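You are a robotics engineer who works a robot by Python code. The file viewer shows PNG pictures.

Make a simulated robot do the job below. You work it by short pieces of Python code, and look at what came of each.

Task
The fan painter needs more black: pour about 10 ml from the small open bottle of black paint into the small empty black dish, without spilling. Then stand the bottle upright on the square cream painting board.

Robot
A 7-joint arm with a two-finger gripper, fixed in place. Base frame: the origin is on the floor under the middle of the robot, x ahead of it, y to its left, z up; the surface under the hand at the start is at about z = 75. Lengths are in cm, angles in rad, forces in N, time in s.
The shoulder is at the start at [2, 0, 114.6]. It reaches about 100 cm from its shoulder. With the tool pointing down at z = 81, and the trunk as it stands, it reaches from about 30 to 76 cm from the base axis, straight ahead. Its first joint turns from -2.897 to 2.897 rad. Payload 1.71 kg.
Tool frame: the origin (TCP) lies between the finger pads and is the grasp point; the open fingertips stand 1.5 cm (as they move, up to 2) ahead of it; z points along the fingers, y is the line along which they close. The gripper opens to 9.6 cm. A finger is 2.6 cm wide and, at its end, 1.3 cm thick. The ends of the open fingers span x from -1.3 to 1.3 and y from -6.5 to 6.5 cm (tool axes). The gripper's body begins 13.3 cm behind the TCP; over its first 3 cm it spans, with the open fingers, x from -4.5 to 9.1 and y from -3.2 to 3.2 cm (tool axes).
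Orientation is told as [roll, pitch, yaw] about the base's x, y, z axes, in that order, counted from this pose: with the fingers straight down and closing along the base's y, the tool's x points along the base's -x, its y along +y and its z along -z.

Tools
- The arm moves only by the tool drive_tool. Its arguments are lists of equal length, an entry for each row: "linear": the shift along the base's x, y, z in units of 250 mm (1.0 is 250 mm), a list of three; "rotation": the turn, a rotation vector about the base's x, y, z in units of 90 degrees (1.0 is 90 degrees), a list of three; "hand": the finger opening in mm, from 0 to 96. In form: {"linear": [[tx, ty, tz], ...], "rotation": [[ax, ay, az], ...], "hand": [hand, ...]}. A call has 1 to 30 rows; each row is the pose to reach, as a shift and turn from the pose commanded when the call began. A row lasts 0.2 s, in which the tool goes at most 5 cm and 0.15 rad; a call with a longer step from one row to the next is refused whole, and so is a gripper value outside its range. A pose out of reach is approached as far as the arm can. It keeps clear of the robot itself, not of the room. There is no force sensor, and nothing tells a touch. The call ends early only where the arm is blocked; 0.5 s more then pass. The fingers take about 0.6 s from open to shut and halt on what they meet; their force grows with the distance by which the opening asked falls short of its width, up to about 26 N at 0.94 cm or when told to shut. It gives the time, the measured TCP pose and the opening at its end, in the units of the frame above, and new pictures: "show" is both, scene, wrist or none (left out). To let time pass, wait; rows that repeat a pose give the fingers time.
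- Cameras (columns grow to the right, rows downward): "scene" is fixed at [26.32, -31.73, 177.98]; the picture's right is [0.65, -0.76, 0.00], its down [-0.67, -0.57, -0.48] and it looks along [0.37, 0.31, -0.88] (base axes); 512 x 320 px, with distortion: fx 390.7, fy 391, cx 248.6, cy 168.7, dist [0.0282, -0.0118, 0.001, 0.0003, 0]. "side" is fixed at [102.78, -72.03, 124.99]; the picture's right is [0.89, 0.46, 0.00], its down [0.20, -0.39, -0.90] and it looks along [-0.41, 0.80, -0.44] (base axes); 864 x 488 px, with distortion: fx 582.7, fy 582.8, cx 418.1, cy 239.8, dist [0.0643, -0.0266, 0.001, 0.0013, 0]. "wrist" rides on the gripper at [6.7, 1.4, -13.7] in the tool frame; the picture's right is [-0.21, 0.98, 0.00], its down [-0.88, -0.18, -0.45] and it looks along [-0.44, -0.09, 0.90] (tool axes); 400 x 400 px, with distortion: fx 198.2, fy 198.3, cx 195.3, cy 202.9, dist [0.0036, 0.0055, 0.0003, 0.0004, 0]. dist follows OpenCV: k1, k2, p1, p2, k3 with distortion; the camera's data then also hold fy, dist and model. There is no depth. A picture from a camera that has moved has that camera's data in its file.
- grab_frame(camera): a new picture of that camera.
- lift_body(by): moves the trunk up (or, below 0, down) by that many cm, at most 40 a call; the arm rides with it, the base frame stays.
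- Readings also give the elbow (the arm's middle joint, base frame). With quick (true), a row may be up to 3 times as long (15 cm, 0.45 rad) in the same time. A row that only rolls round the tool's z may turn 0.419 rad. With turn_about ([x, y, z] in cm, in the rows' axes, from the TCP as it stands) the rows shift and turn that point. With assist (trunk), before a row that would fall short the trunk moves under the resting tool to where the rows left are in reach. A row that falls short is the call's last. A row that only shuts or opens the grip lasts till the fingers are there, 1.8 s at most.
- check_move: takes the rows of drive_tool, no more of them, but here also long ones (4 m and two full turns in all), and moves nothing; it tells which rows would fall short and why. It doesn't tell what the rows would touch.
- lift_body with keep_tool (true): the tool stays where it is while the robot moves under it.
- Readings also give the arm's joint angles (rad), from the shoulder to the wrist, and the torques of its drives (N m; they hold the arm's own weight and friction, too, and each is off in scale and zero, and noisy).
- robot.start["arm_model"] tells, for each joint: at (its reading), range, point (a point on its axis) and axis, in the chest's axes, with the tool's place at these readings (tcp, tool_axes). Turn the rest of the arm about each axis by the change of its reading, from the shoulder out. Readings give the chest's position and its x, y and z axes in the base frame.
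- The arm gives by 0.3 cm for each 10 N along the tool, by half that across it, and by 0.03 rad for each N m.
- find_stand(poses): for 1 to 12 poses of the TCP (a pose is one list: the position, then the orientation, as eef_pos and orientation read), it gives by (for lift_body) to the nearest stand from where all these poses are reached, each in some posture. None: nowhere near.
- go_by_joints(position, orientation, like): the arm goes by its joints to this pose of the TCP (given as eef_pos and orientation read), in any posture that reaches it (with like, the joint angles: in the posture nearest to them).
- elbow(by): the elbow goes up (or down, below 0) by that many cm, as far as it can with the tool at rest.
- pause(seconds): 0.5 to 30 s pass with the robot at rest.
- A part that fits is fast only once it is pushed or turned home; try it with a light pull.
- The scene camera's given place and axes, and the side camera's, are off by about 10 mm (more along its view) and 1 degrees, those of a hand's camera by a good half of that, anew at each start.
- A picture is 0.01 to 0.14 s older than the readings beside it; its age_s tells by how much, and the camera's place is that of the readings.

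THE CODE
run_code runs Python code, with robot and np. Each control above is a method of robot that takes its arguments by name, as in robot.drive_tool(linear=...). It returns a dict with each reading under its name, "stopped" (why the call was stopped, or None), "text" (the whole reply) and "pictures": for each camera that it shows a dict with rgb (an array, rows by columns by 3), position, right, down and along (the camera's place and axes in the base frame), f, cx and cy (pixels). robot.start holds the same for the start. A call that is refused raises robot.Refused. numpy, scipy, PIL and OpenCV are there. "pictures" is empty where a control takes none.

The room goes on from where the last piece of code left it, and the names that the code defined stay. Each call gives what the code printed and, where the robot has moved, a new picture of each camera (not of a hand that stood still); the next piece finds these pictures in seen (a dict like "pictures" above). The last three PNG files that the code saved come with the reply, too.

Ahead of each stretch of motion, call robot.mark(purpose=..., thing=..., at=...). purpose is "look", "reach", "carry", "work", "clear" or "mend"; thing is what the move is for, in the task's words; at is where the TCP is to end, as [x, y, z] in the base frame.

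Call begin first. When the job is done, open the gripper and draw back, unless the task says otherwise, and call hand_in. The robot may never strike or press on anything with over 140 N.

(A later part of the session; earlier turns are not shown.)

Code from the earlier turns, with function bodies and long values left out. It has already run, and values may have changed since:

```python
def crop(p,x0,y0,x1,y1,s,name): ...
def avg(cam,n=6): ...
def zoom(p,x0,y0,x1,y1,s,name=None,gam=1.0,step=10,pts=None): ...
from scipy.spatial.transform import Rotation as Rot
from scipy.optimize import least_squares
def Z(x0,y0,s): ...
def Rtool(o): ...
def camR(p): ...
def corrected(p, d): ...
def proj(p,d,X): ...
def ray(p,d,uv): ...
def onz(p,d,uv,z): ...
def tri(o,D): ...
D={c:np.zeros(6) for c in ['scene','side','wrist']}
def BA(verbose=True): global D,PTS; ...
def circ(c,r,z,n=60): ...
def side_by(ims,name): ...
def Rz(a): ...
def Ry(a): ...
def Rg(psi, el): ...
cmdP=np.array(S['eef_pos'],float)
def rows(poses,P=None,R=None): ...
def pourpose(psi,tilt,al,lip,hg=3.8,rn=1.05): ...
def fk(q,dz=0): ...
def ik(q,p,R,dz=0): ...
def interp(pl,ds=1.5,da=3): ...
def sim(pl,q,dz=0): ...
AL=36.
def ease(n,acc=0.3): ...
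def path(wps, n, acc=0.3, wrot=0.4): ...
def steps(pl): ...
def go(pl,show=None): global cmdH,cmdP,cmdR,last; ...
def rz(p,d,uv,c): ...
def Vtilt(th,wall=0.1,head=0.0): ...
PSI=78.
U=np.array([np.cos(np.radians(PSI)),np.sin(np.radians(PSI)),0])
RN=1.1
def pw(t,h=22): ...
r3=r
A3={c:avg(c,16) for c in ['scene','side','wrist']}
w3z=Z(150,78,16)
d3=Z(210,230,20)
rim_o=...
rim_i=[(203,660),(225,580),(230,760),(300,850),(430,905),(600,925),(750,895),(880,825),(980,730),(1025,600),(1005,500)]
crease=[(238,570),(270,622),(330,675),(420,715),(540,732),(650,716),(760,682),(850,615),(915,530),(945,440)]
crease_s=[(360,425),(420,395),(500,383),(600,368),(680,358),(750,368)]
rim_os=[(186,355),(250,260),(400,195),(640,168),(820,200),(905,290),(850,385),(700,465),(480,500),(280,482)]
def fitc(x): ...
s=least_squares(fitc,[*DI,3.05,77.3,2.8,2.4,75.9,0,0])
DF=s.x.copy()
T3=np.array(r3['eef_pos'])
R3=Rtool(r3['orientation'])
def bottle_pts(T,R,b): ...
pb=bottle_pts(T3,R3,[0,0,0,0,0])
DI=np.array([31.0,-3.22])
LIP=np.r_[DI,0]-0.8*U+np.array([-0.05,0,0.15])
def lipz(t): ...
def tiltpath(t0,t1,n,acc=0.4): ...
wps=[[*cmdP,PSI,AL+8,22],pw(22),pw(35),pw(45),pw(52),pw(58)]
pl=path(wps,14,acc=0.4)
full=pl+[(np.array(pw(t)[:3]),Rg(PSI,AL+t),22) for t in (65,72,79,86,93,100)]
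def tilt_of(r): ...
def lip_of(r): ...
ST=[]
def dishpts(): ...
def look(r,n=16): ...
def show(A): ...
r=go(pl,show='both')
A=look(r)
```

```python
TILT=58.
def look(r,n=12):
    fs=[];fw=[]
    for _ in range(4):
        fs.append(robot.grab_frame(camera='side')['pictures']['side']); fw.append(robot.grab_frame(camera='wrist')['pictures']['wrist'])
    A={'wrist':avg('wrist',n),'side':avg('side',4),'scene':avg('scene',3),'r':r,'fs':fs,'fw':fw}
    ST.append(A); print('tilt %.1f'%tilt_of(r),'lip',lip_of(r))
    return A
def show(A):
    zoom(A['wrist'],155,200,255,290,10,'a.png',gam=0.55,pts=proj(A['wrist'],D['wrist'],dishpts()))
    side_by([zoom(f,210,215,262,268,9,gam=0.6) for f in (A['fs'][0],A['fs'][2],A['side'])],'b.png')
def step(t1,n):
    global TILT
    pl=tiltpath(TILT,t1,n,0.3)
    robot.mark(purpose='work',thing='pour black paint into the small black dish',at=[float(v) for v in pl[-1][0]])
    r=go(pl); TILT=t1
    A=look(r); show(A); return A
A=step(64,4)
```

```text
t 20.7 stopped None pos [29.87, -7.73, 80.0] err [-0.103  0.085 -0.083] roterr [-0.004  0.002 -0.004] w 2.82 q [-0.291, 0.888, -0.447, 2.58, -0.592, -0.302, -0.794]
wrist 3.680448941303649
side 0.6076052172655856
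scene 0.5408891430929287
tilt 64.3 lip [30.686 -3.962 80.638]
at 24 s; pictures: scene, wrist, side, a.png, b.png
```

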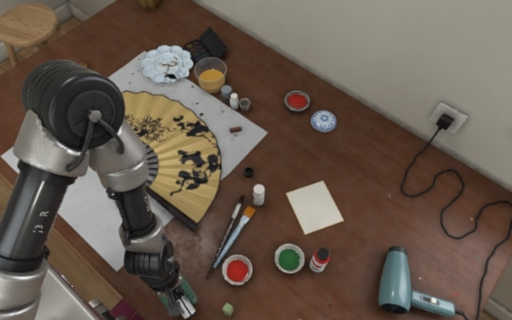

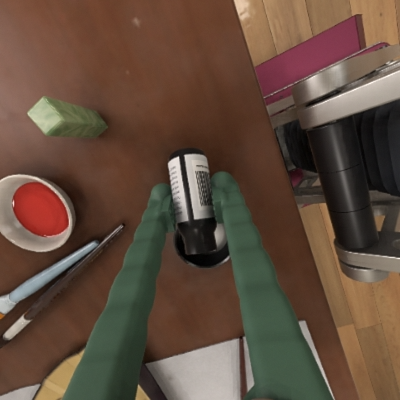

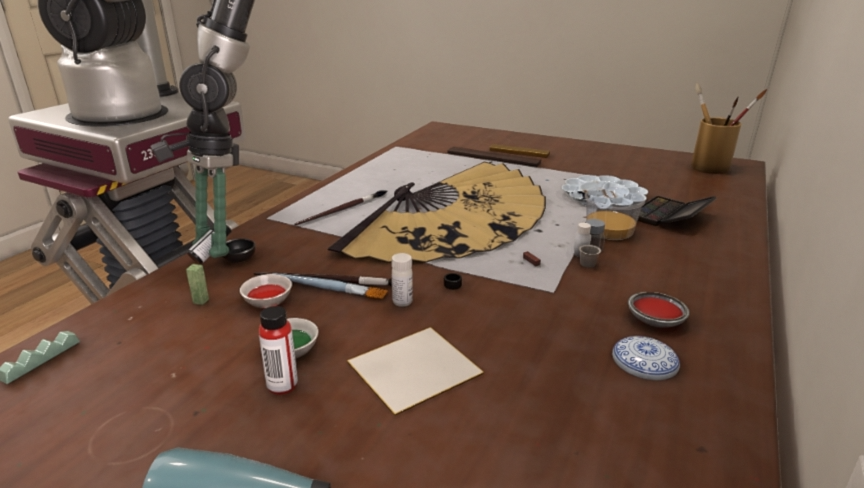

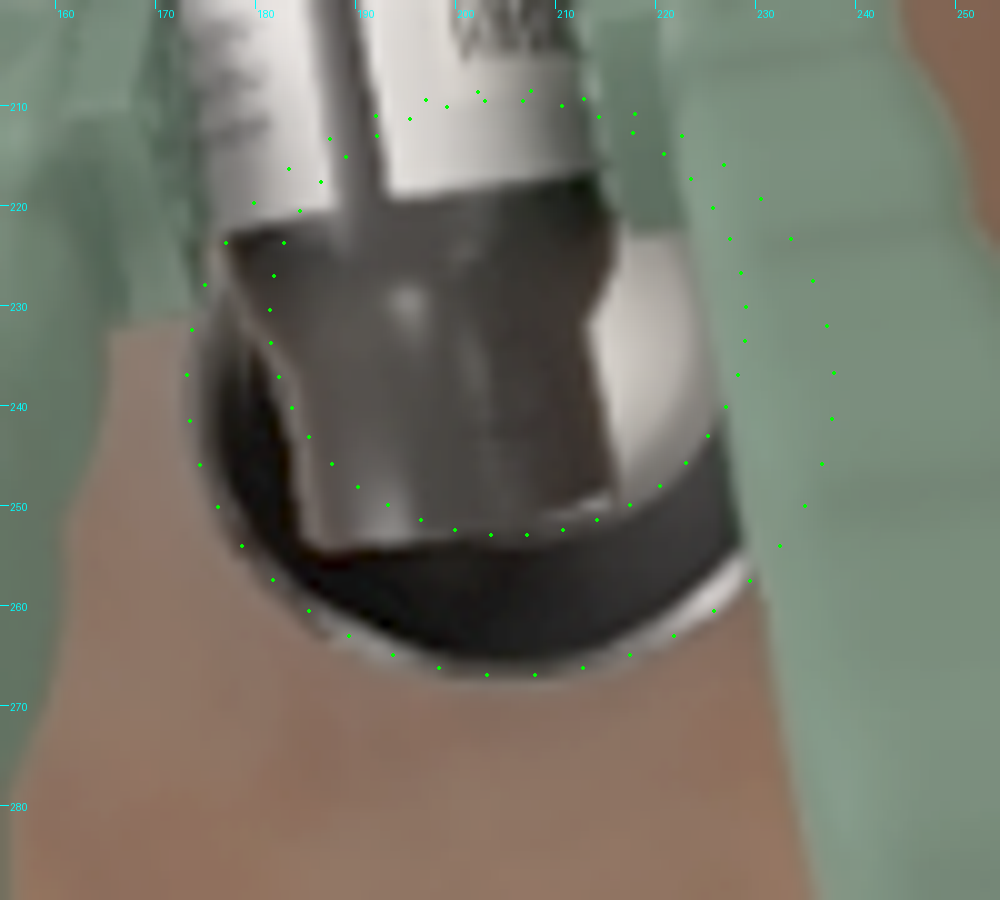

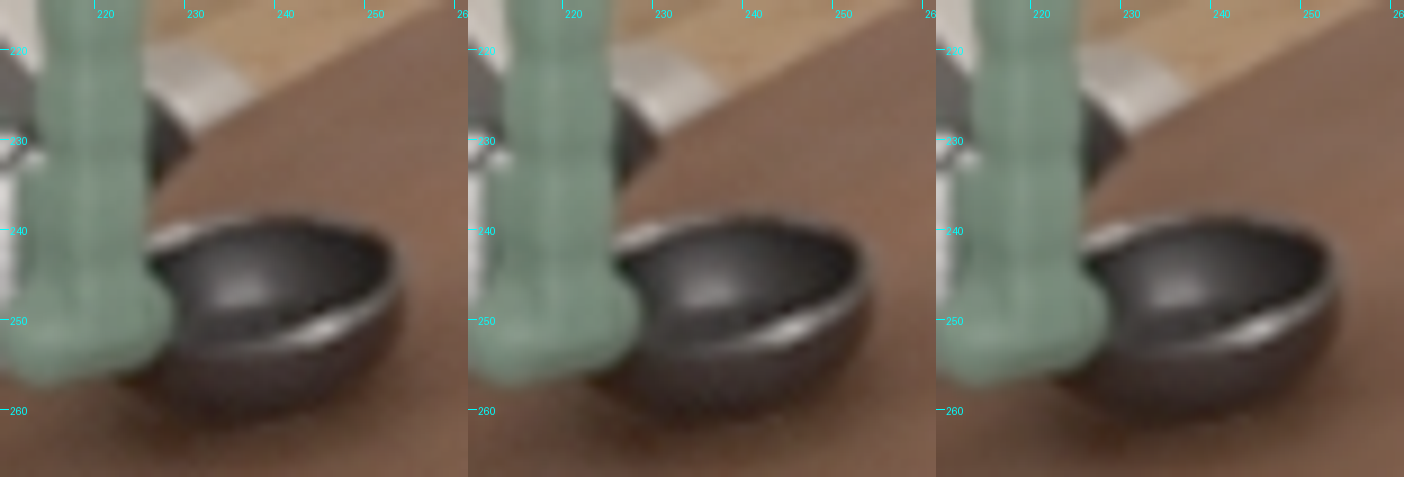

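```python
def look(r,n=5):
    fs=[robot.grab_frame(camera='side')['pictures']['side']]; fw=[robot.grab_frame(camera='wrist')['pictures']['wrist']]
    A={'wrist':avg('wrist',n),'side':avg('side',1),'r':r,'fs':fs,'fw':fw}
    ST.append(A); print('tilt %.1f'%tilt_of(r),'lip',lip_of(r))
    return A
def show(A):
    zoom(A['wrist'],155,210,255,300,10,'a.png',gam=0.55,pts=proj(A['wrist'],D['wrist'],dishpts()))
    side_by([zoom(f,210,215,262,268,9,gam=0.6) for f in (ST[-2]['side'],A['fs'][0],A['side'])],'b.png')
A=step(68,3)
```

```text
t 24.7 stopped None pos [29.84, -7.78, 80.04] err [-0.125  0.072  0.004] roterr [ 0.    -0.     0.001] w 2.82 q [-0.382, 0.911, -0.482, 2.573, -0.543, -0.271, -0.775]
wrist 3.1062776484785006
side 0.0
tilt 68.0 lip [30.646 -3.976 80.426]
at 25 s; pictures: scene, wrist, side, a.png, b.png
```

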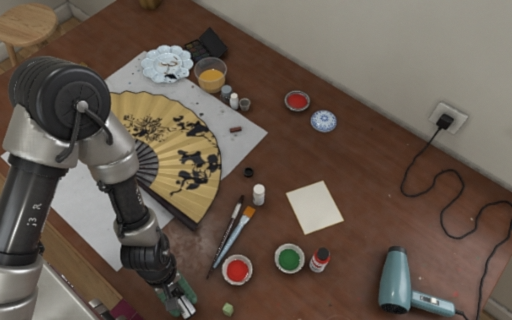

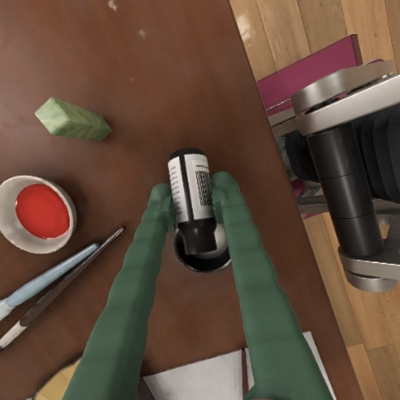

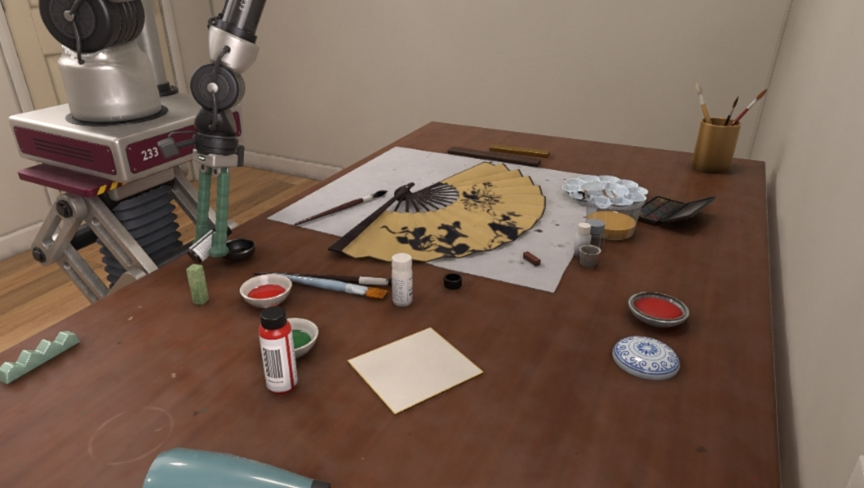

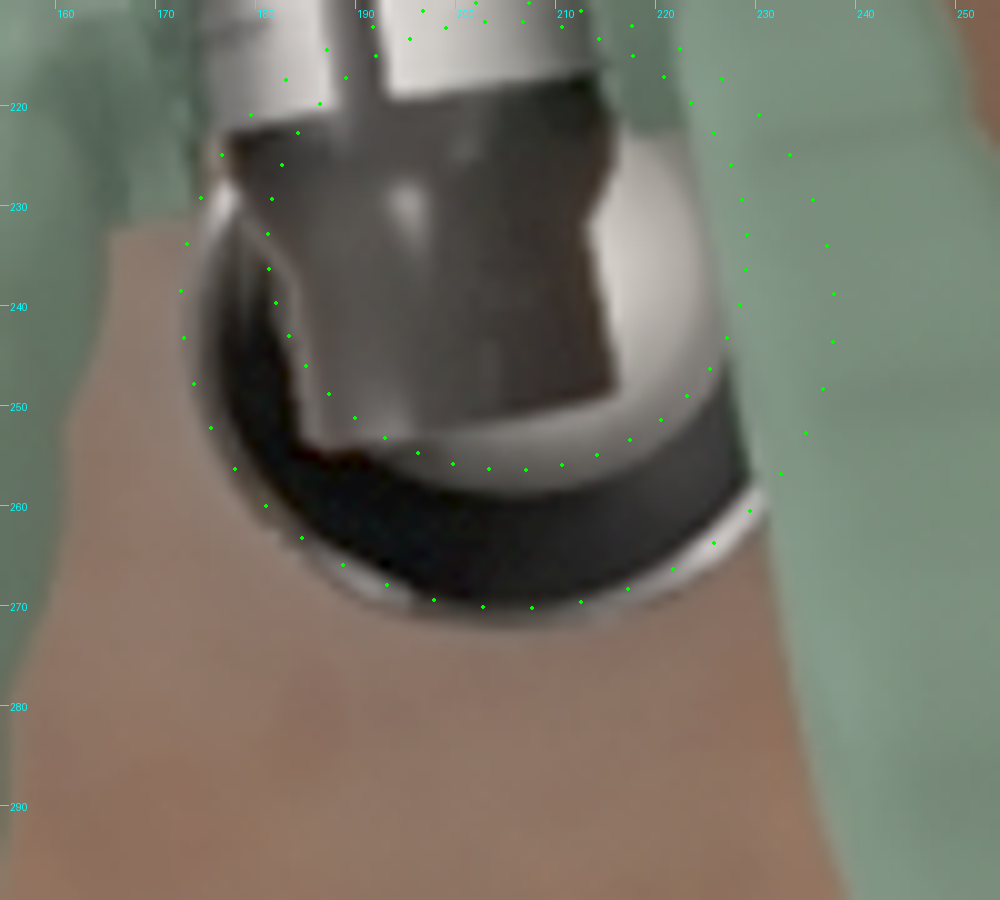

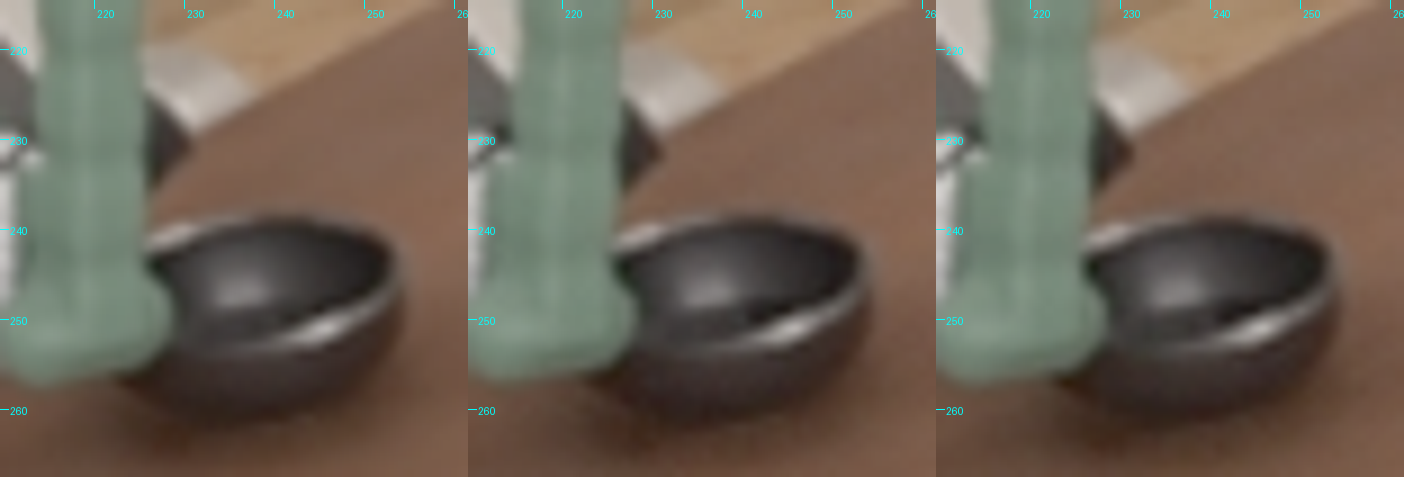

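```python
A=step(71,3)
```

```text
t 26.4 stopped None pos [29.8, -7.76, 80.1] err [-0.162  0.107  0.067] roterr [ 0.004 -0.001 -0.   ] w 2.82 q [-0.44, 0.927, -0.499, 2.56, -0.511, -0.232, -0.752]
wrist 3.6922255422979147
side 0.0
tilt 70.8 lip [30.613 -3.942 80.295]
at 27 s; pictures: scene, wrist, side, a.png, b.png
```

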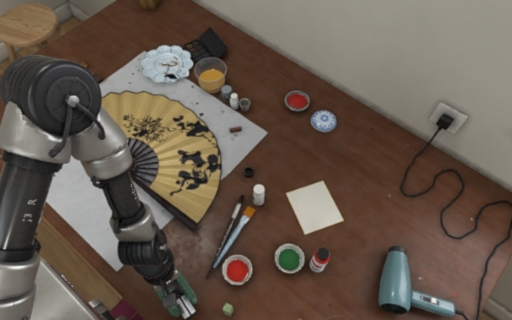

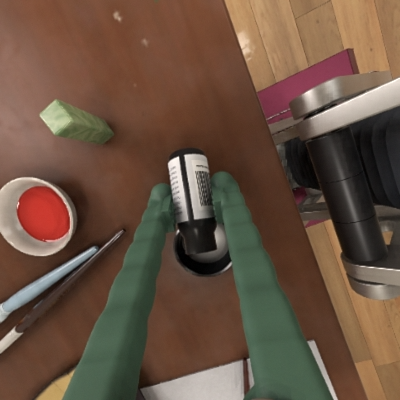

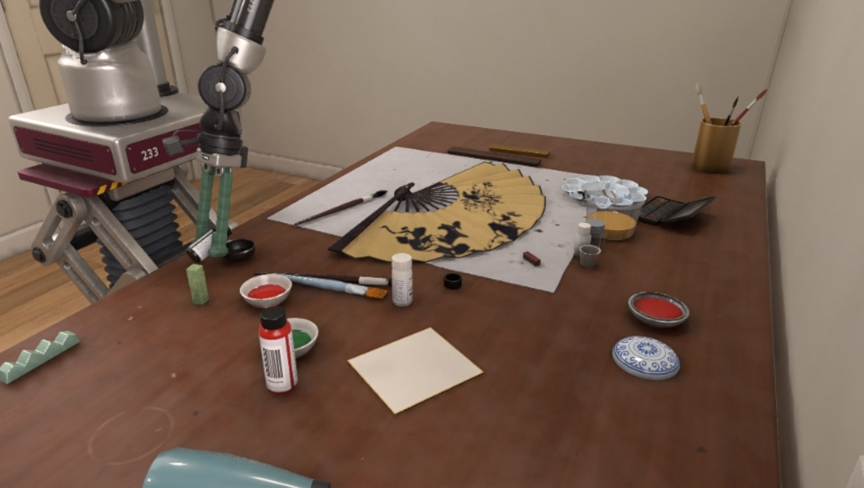

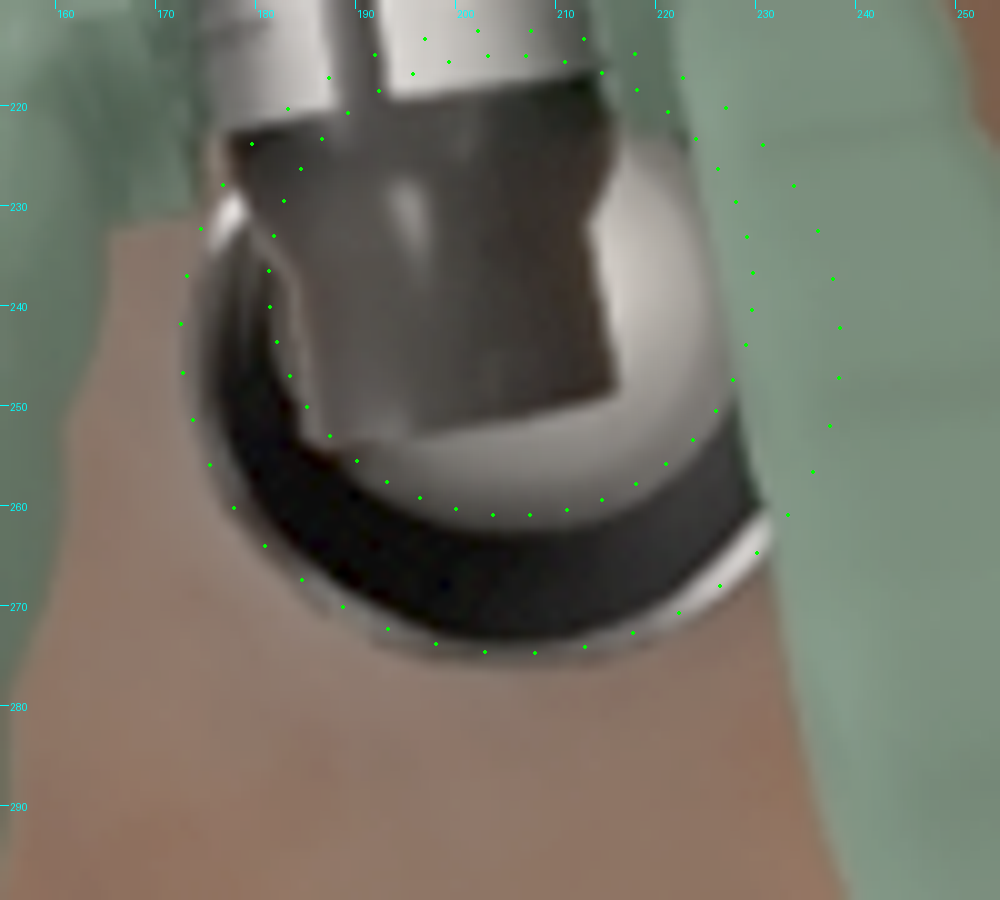

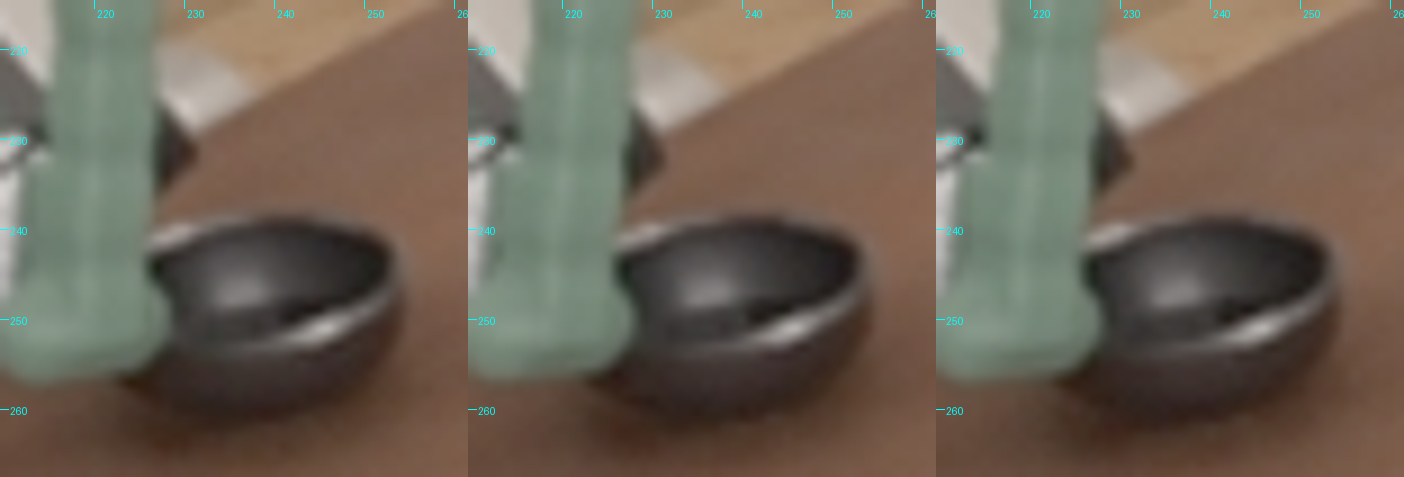

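```python
A=step(73.7,3)
```

```text
t 28.1 stopped None pos [29.69, -7.69, 79.95] err [-0.271  0.182 -0.08 ] roterr [ 0.003 -0.002 -0.   ] w 2.82 q [-0.497, 0.948, -0.517, 2.552, -0.483, -0.202, -0.735]
wrist 5.014497570126178
side 0.0
tilt 73.5 lip [30.503 -3.867 79.958]
at 29 s; pictures: scene, wrist, side, a.png, b.png
```

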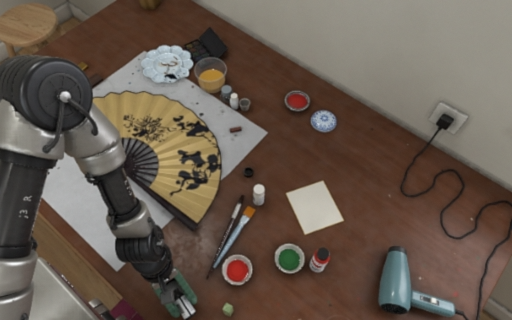

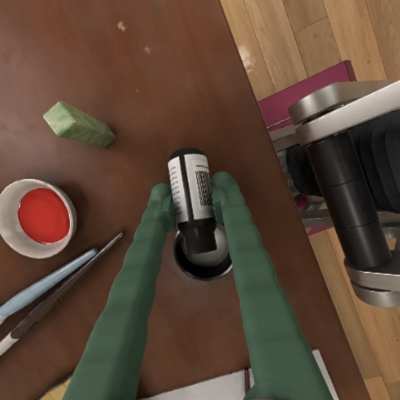

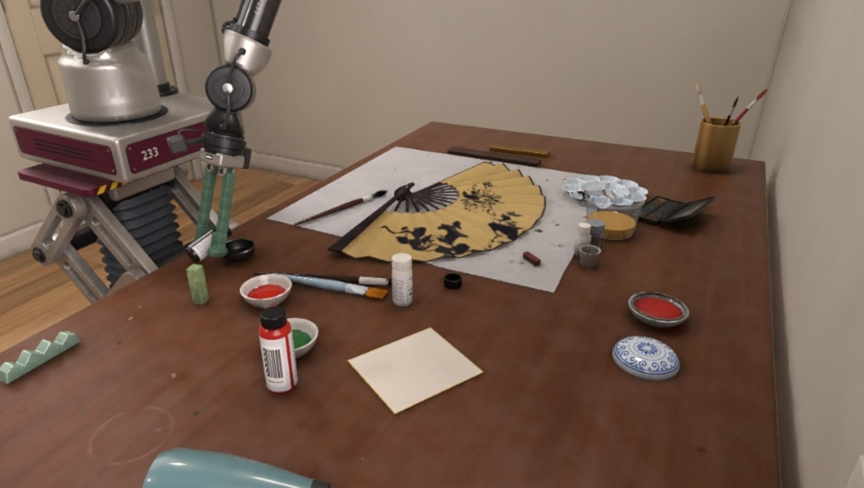

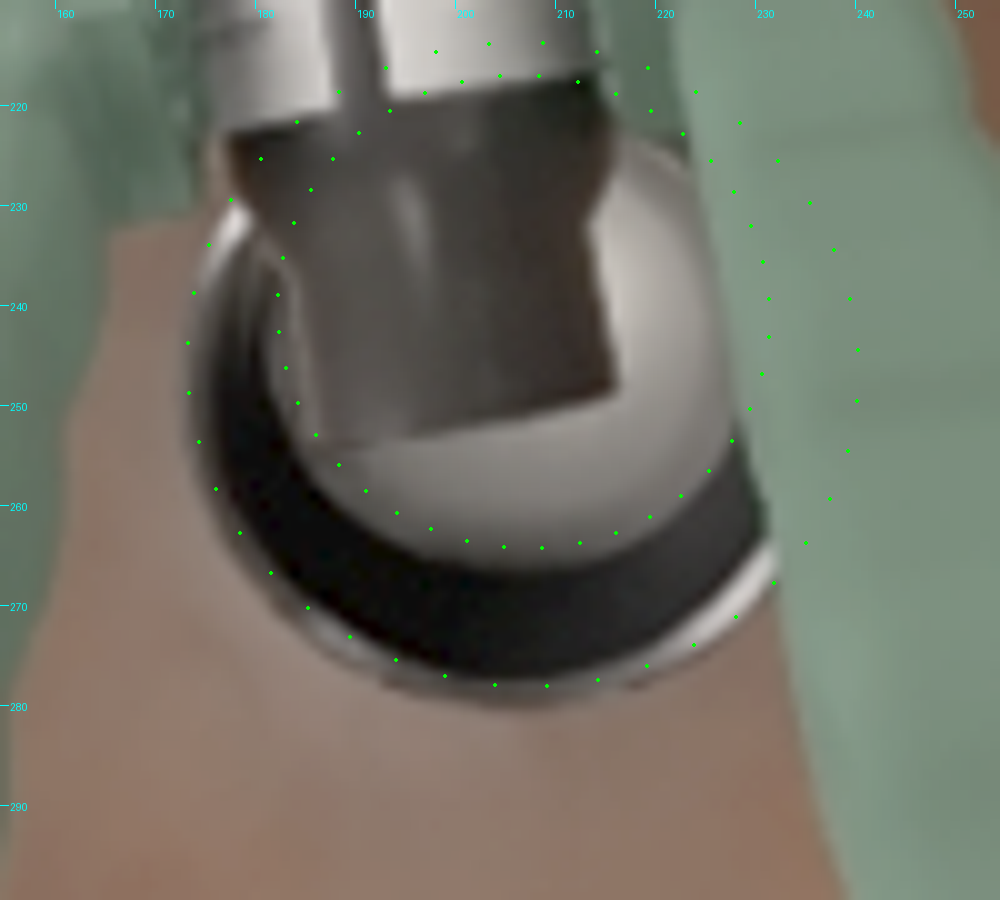

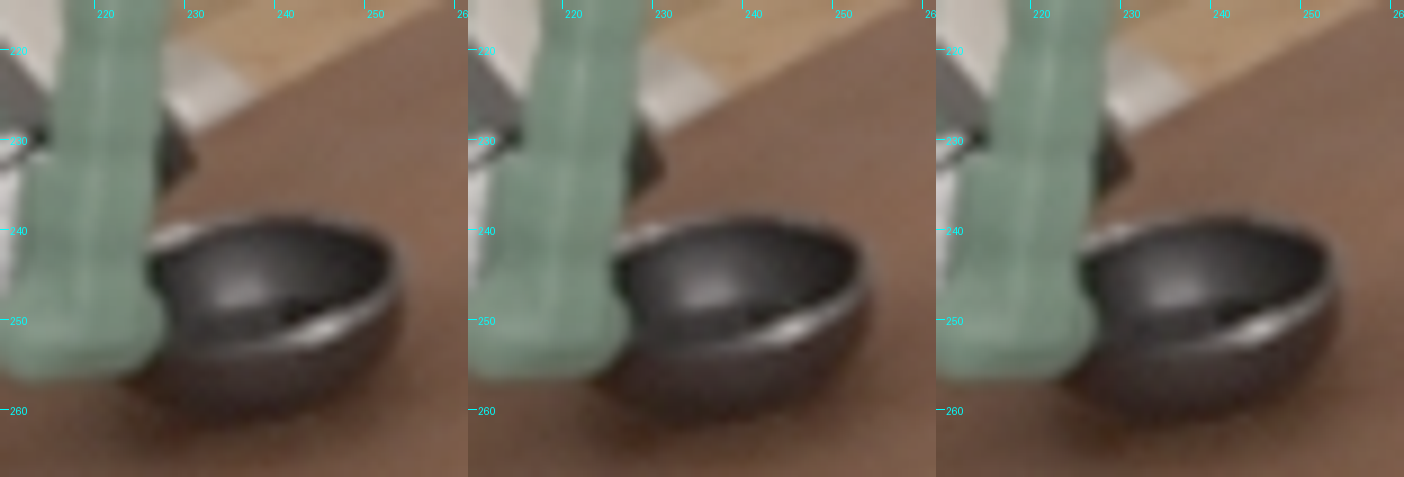

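```python
LIP=LIP+[0.1,-0.05,0]
A=step(76.3,3)
```

```text
t 29.9 stopped None pos [29.93, -7.94, 80.1] err [-0.132 -0.021  0.001] roterr [ 0.004 -0.001 -0.001] w 2.82 q [-0.546, 0.965, -0.531, 2.538, -0.461, -0.166, -0.714]
wrist 2.5077702612658612
side 0.0
tilt 76.1 lip [30.747 -4.122 79.936]
at 31 s; pictures: scene, wrist, side, a.png, b.png
```

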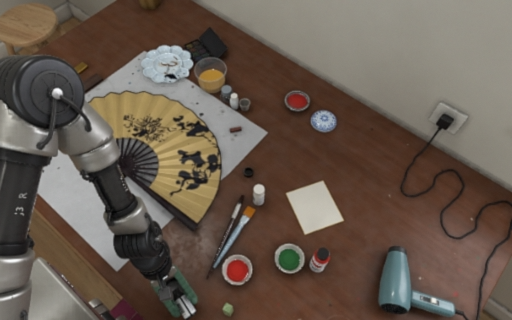

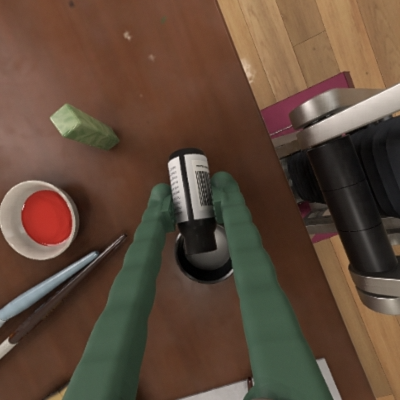

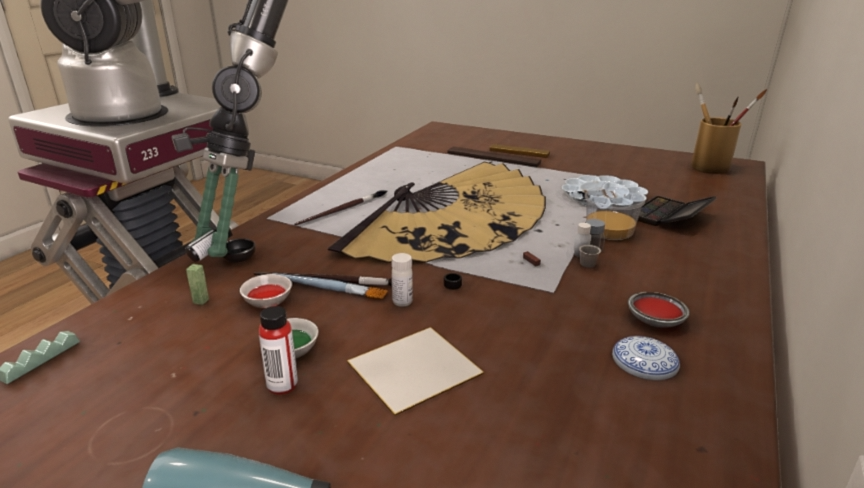

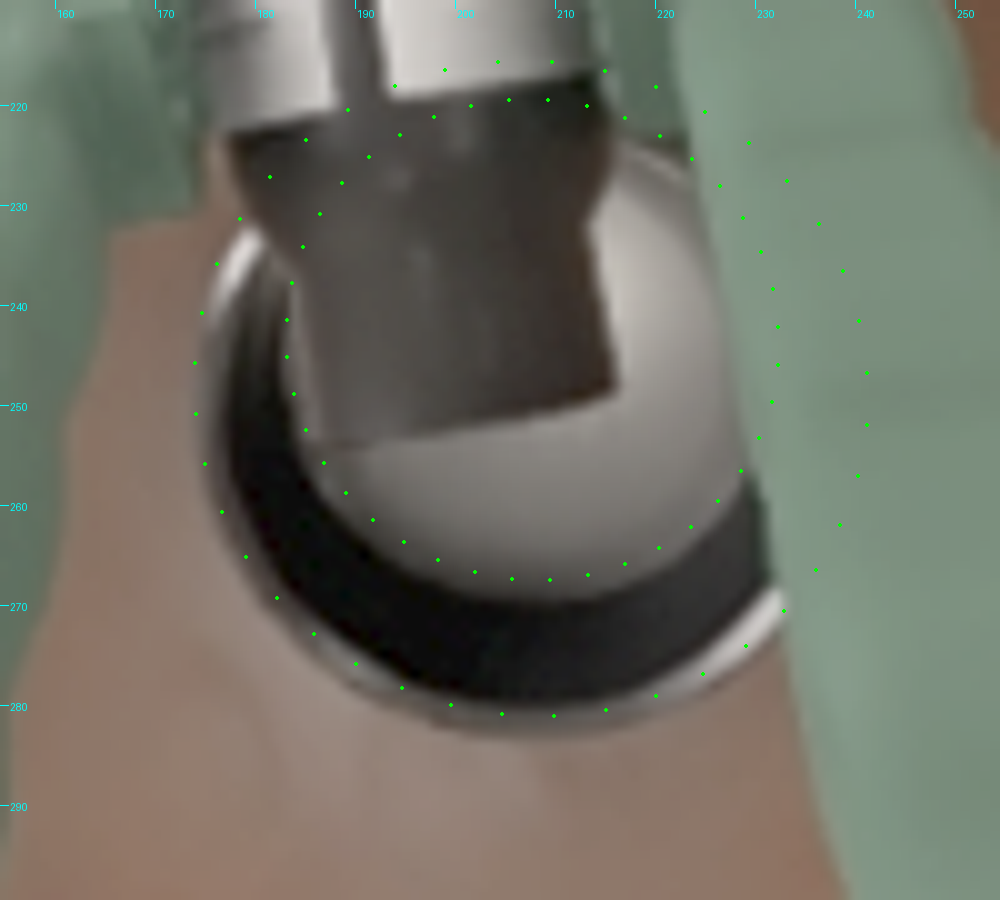

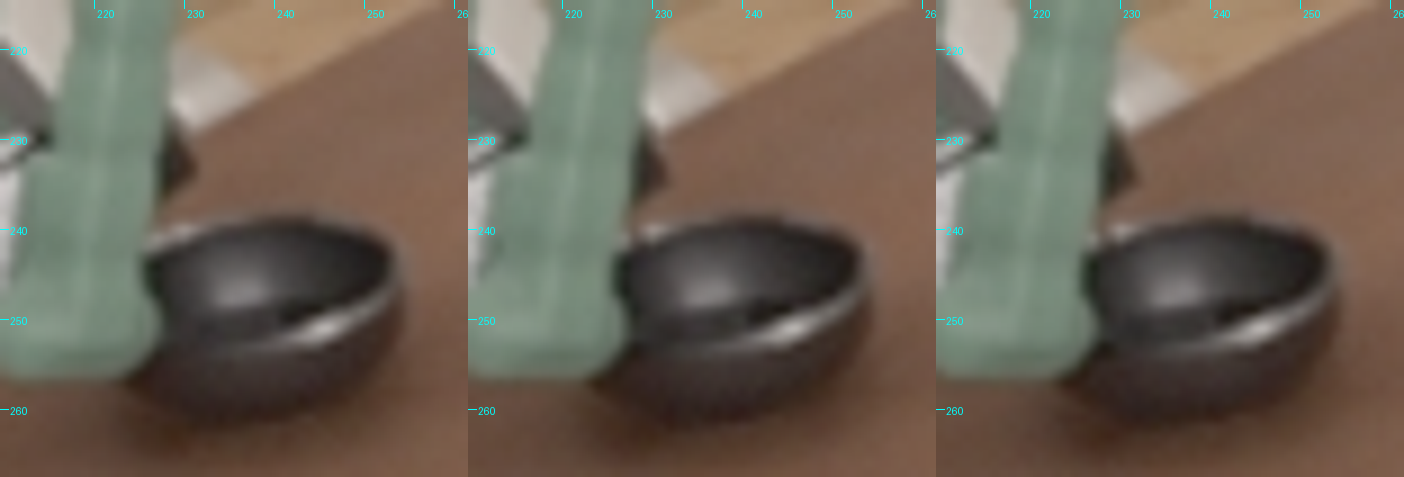

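```python
sd=avg('side',4); ww=avg('wrist',5)
side_by([zoom(f,218,225,244,258,18,gam=0.6,step=5) for f in (ST[-2]['side'],ST[-1]['side'],sd)],'a.png')
zoom(ww,155,210,255,300,10,'b.png',gam=0.55)
print(proj(sd,D['side'],[lip_of(last),lip_of(last)-[0,0,2],lip_of(last)-[0,0,4]]))
```

```text
side 0.6074879920651289
wrist 2.991602482956804
[[229.944 234.859]
 [231.643 245.086]
 [233.306 255.138]]
at 33 s; pictures: a.png, b.png
```

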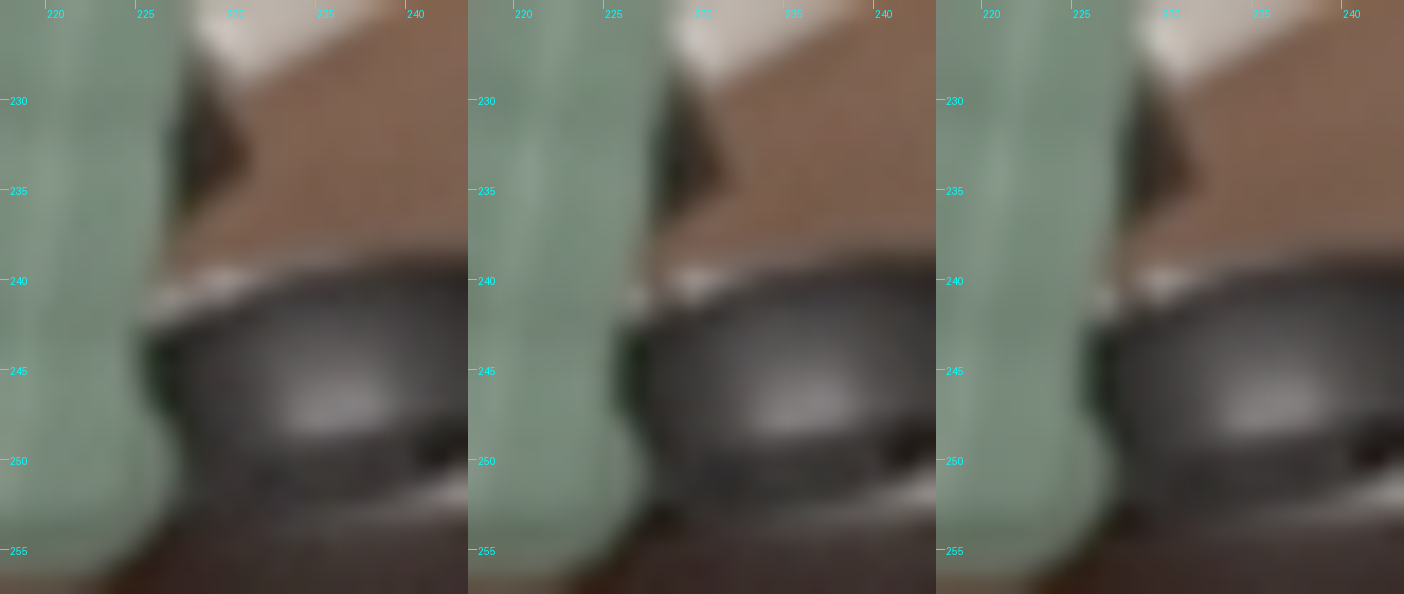

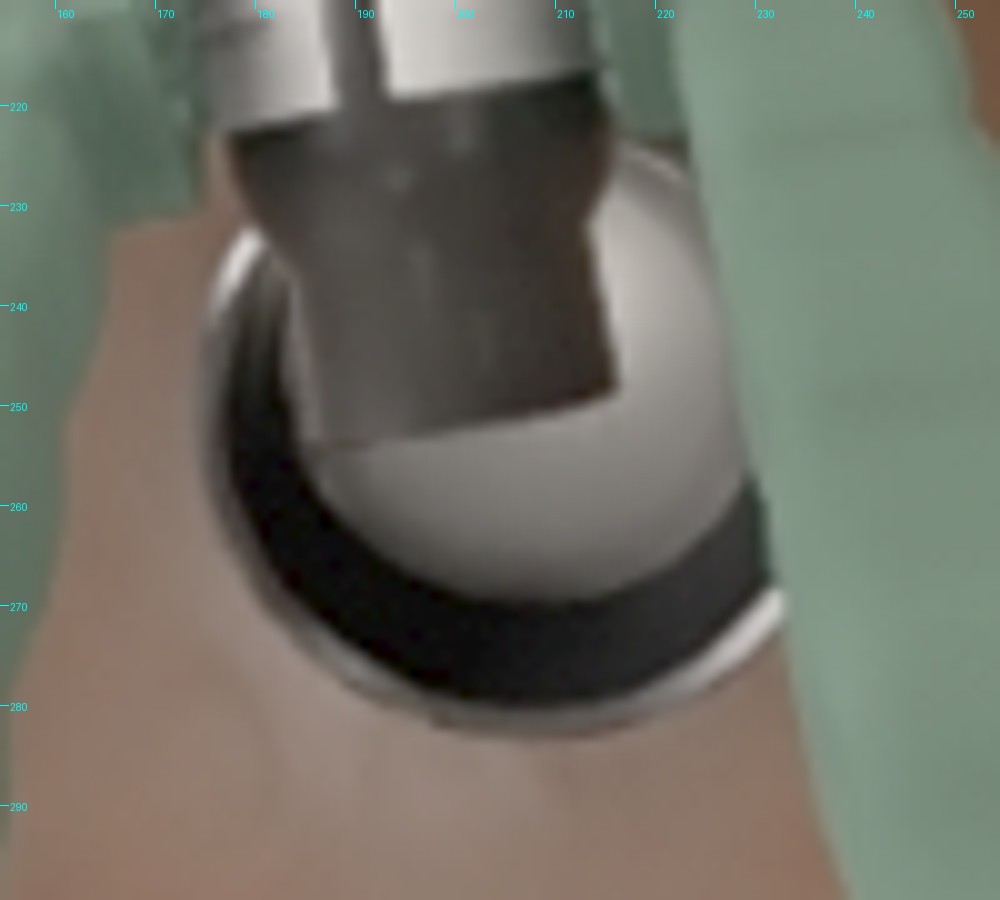

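```python
def g(p): return p['rgb'].astype(float).mean(2)
a=g(ST[-2]['side'])+g(ST[-2]['fs'][0]); a/=2; b=g(sd); e=g(A3['side'])
k=np.median(b[280:330,100:170])/np.median(a[280:330,100:170]); print(k)
np.set_printoptions(linewidth=200)
print(np.arange(224,237)); 
print((a[232:254,224:237]*k).round().astype(int)); print(b[232:254,224:237].round().astype(int))
print((b-a*k)[232:254,224:237].round().astype(int))
```

```text
1.004201680672269
[224 225 226 227 228 229 230 231 232 233 234 235 236]
[[ 79  81  77  43  18  17  19  35  54  55  56  57  56]
 [ 82  84  78  40  16  16  16  26  52  56  56  56  55]
 [ 84  84  80  44  15  14  18  30  52  55  55  53  54]
 [ 82  85  80  44  16  18  30  44  54  54  53  53  53]
 [ 80  84  79  43  22  34  48  53  54  54  52  52  52]
 [ 80  82  76  44  38  49  55  54  52  52  52  52  52]
 [ 80  81  74  50  50  52  52  52  54  54  55  55  54]
 [ 79  79  69  53  51  60  64  61  61  60  57  56  51]
 [ 78  76  68  65  67  85 100  83  61  46  34  29  27]
 [ 75  74  80  90  78  70  67  44  30  28  24  24  23]
 [ 74  71  73  63  44  30  26  20  23  27  30  31  32]
 [ 74  57  36  22  15  15  19  23  29  32  37  38  39]
 [ 76  50  17   7  13  17  22  27  33  40  43  46  46]
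 [ 79  54  19  10  14  19  23  28  34  43  50  54  57]
 [ 80  58  21   9  14  18  22  26  33  46  58  66  71]
 [ 81  65  33  11  13  17  22  26  34  47  65  77  81]
 [ 79  71  55  26  13  17  20  25  32  46  65  77  75]
 [ 76  68  66  41  16  15  20  24  28  33  39  41  37]
 [ 75  66  67  48  20  15  19  20  21  22  24  23  23]
 [ 74  65  65  48  23  18  19  19  17  18  21  22  22]
 [ 68  62  61  40  23  19  18  18  17  18  20  20  21]
 [ 60  58  47  24  16  15  17  17  19  20  24  26  29]]
[[79 79 80 72 36 17 21 34 53 56 55 56 55]
 [80 82 83 72 31 15 18 26 47 55 55 55 54]
 [83 84 85 74 30 14 17 21 38 52 53 53 53]
 [83 84 85 74 30 14 19 27 40 52 53 52 52]
 [81 83 83 71 30 20 32 44 52 53 52 52 50]
 [80 82 81 67 34 36 48 55 54 52 51 51 51]
 [80 82 80 64 45 49 54 54 54 53 53 52 51]
 [79 81 76 60 49 56 65 62 59 55 52 50 47]
 [77 79 75 63 50 72 96 82 60 44 31 26 23]
 [76 76 76 80 48 48 62 43 30 26 23 24 23]
 [75 73 62 56 33 21 24 20 22 27 30 31 31]
 [76 67 37 20 16 15 19 23 28 33 36 37 38]
 [77 65 27  9 13 18 22 27 32 38 42 44 45]
 [79 64 26 10 16 19 23 28 33 42 49 54 56]
 [80 63 26  9 15 19 23 27 34 45 57 67 71]
 [81 64 29 11 14 18 22 26 33 46 65 77 81]
 [80 70 48 19 12 17 21 26 33 45 65 77 75]
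 [77 70 64 32 13 16 21 25 28 33 39 39 35]
 [75 67 66 44 18 15 18 19 19 20 23 21 21]
 [73 65 65 43 20 17 17 15 15 16 20 21 21]
 [67 63 60 36 18 16 16 14 15 16 19 19 21]
 [60 59 47 19  8 11 14 15 17 19 22 26 31]]
[[  0  -2   3  29  18   0   1  -1   0   1  -2  -1  -1]
 [ -1  -2   5  32  15  -1   2   0  -5  -1  -1  -1  -1]
 [ -1  -1   4  30  15   1  -1  -9 -14  -3  -1   0  -1]
 [  1  -1   4  30  14  -4 -11 -17 -14  -2  -1  -1  -1]
 [  1  -1   4  28   8 -14 -16 -10  -3   0   0  -1  -1]
 [  0   0   5  22  -3 -12  -7   0   2   0  -2  -1  -1]
 [  0   1   6  13  -4  -3   2   2   0  -1  -2  -2  -3]
 [  0   2   7   7  -2  -3   1   1  -2  -4  -5  -6  -4]
 [ -1   3   6  -2 -16 -14  -3  -1  -1  -2  -3  -2  -3]
 [  1   2  -5 -10 -29 -22  -5  -1   0  -1  -1   0   0]
 [  1   2 -11  -7 -11  -9  -2   0   0   0   0   0  -1]
 [  2  10   0  -2   1   0   0   0  -1   1   0  -1  -1]
 [  1  15  10   1   0   0   0  -1  -1  -1  -1  -1  -1]
 [  0  10   7   0   2   0   0  -1   0  -1  -1   0  -1]
 [  0   5   4   1   1   0   1   1   1   0  -1   1   0]
 [  0  -1  -4   0   1   1   0   0  -1  -1   0   0   0]
 [  2  -1  -7  -7   0   0   1   1   1   0   0   1   0]
 [  1   2  -2  -9  -3   1   1   1   0   0   0  -2  -2]
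 [  0   1  -1  -5  -2   0  -1  -1  -2  -2  -1  -2  -2]
 [ -1   1   0  -5  -3  -1  -2  -3  -2  -2  -1  -1  -1]
 [  0   1  -1  -4  -5  -3  -2  -3  -2  -2  -1  -1   0]
 [ -1   1   0  -4  -8  -4  -3  -2  -2  -2  -2   0   2]]
at 33 s; pictures: none, as the robot has not moved
```

```python
A=step(78.8,3)
side_by([zoom(f,218,225,244,258,18,gam=0.6,step=5) for f in (sd,A['fs'][0],A['side'])],'c.png')
```

```text
t 34.2 stopped None pos [29.98, -7.76, 80.03] err [-0.084  0.148 -0.204] roterr [-0.001 -0.003 -0.   ] w 2.82 q [-0.595, 0.984, -0.543, 2.525, -0.438, -0.127, -0.693]
wrist 4.121742246387202
side 0.0
tilt 78.8 lip [30.791 -3.953 79.679]
at 34 s; pictures: scene, wrist, side, a.png, b.png, c.png
```

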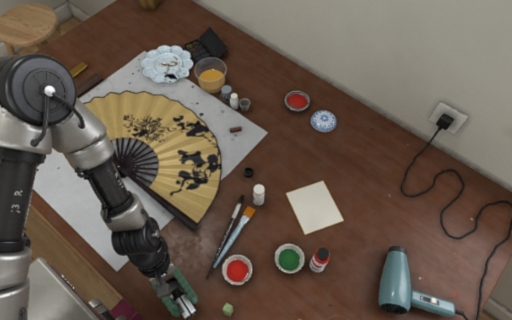

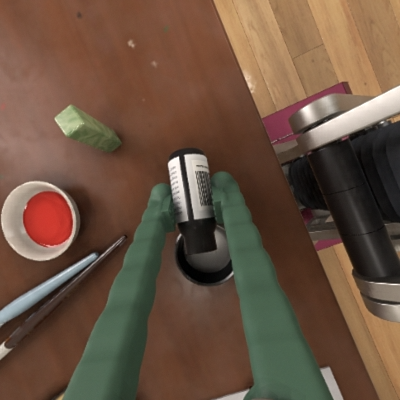

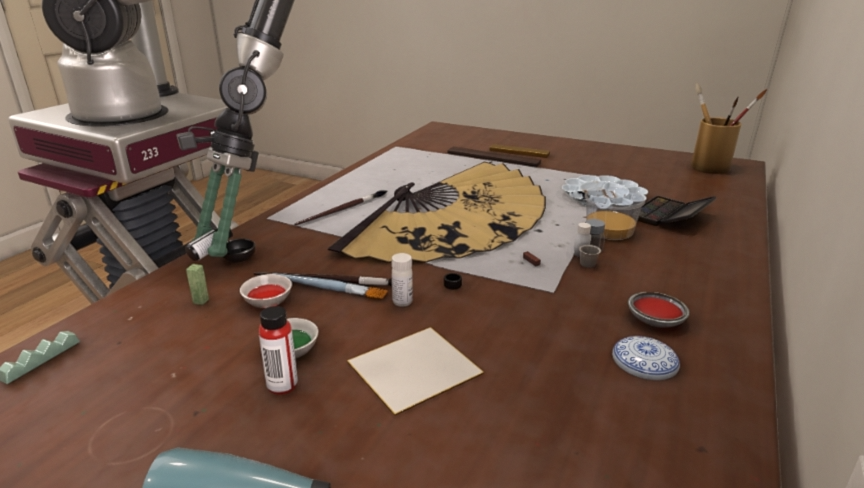

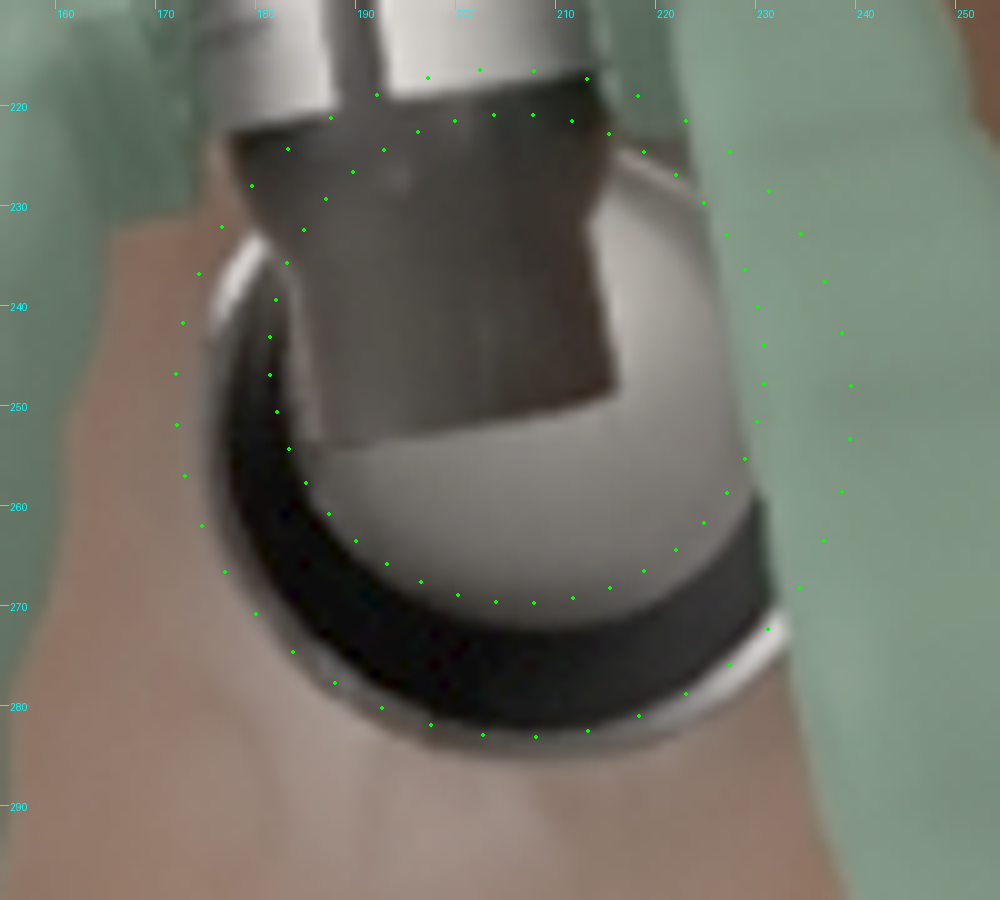

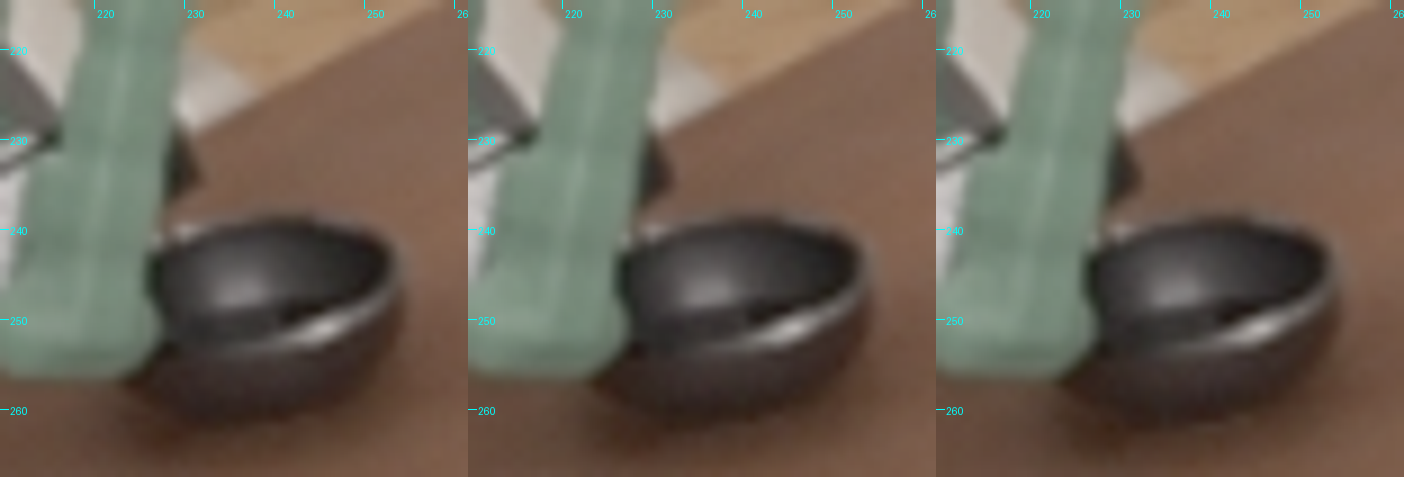

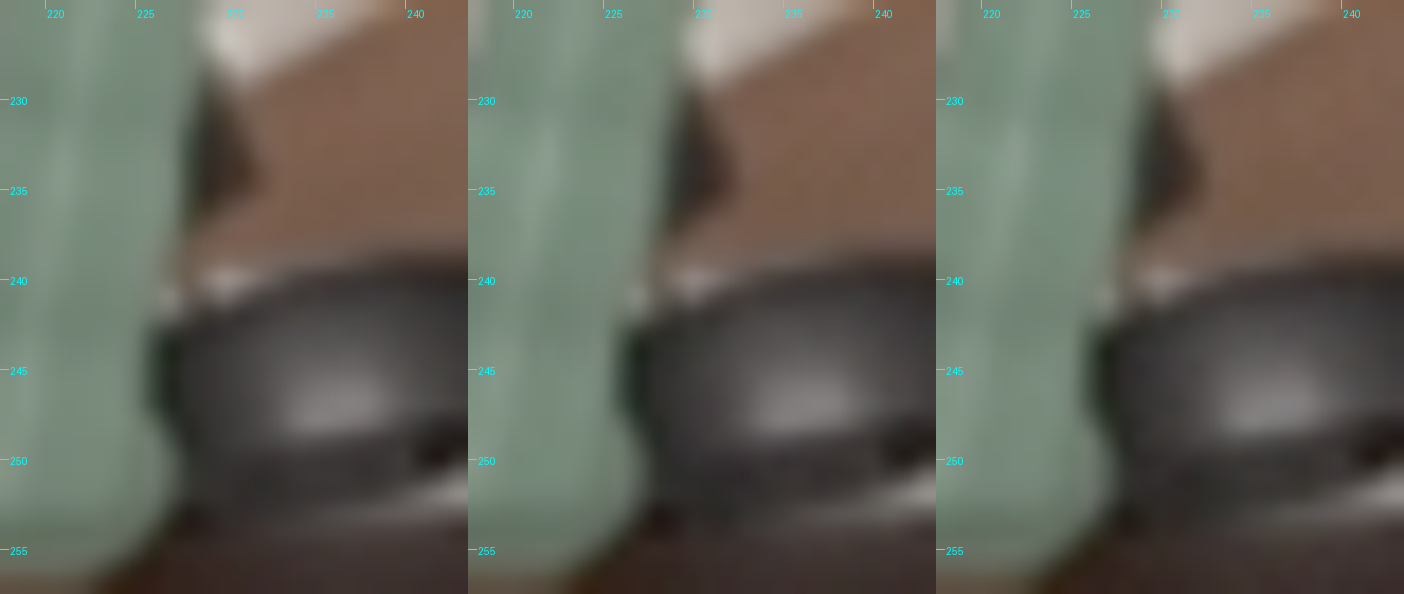

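```python
A=step(81.3,3)
```

```text
t 35.1 stopped None pos [29.93, -7.75, 80.22] err [-0.138  0.139 -0.148] roterr [ 0.001 -0.    -0.004] w 2.82 q [-0.635, 1.0, -0.552, 2.512, -0.421, -0.082, -0.674]
wrist 3.174172271839059
side 0.0
tilt 81.2 lip [30.752 -3.964 79.706]
at 35 s; pictures: scene, wrist, side, a.png, b.png
```

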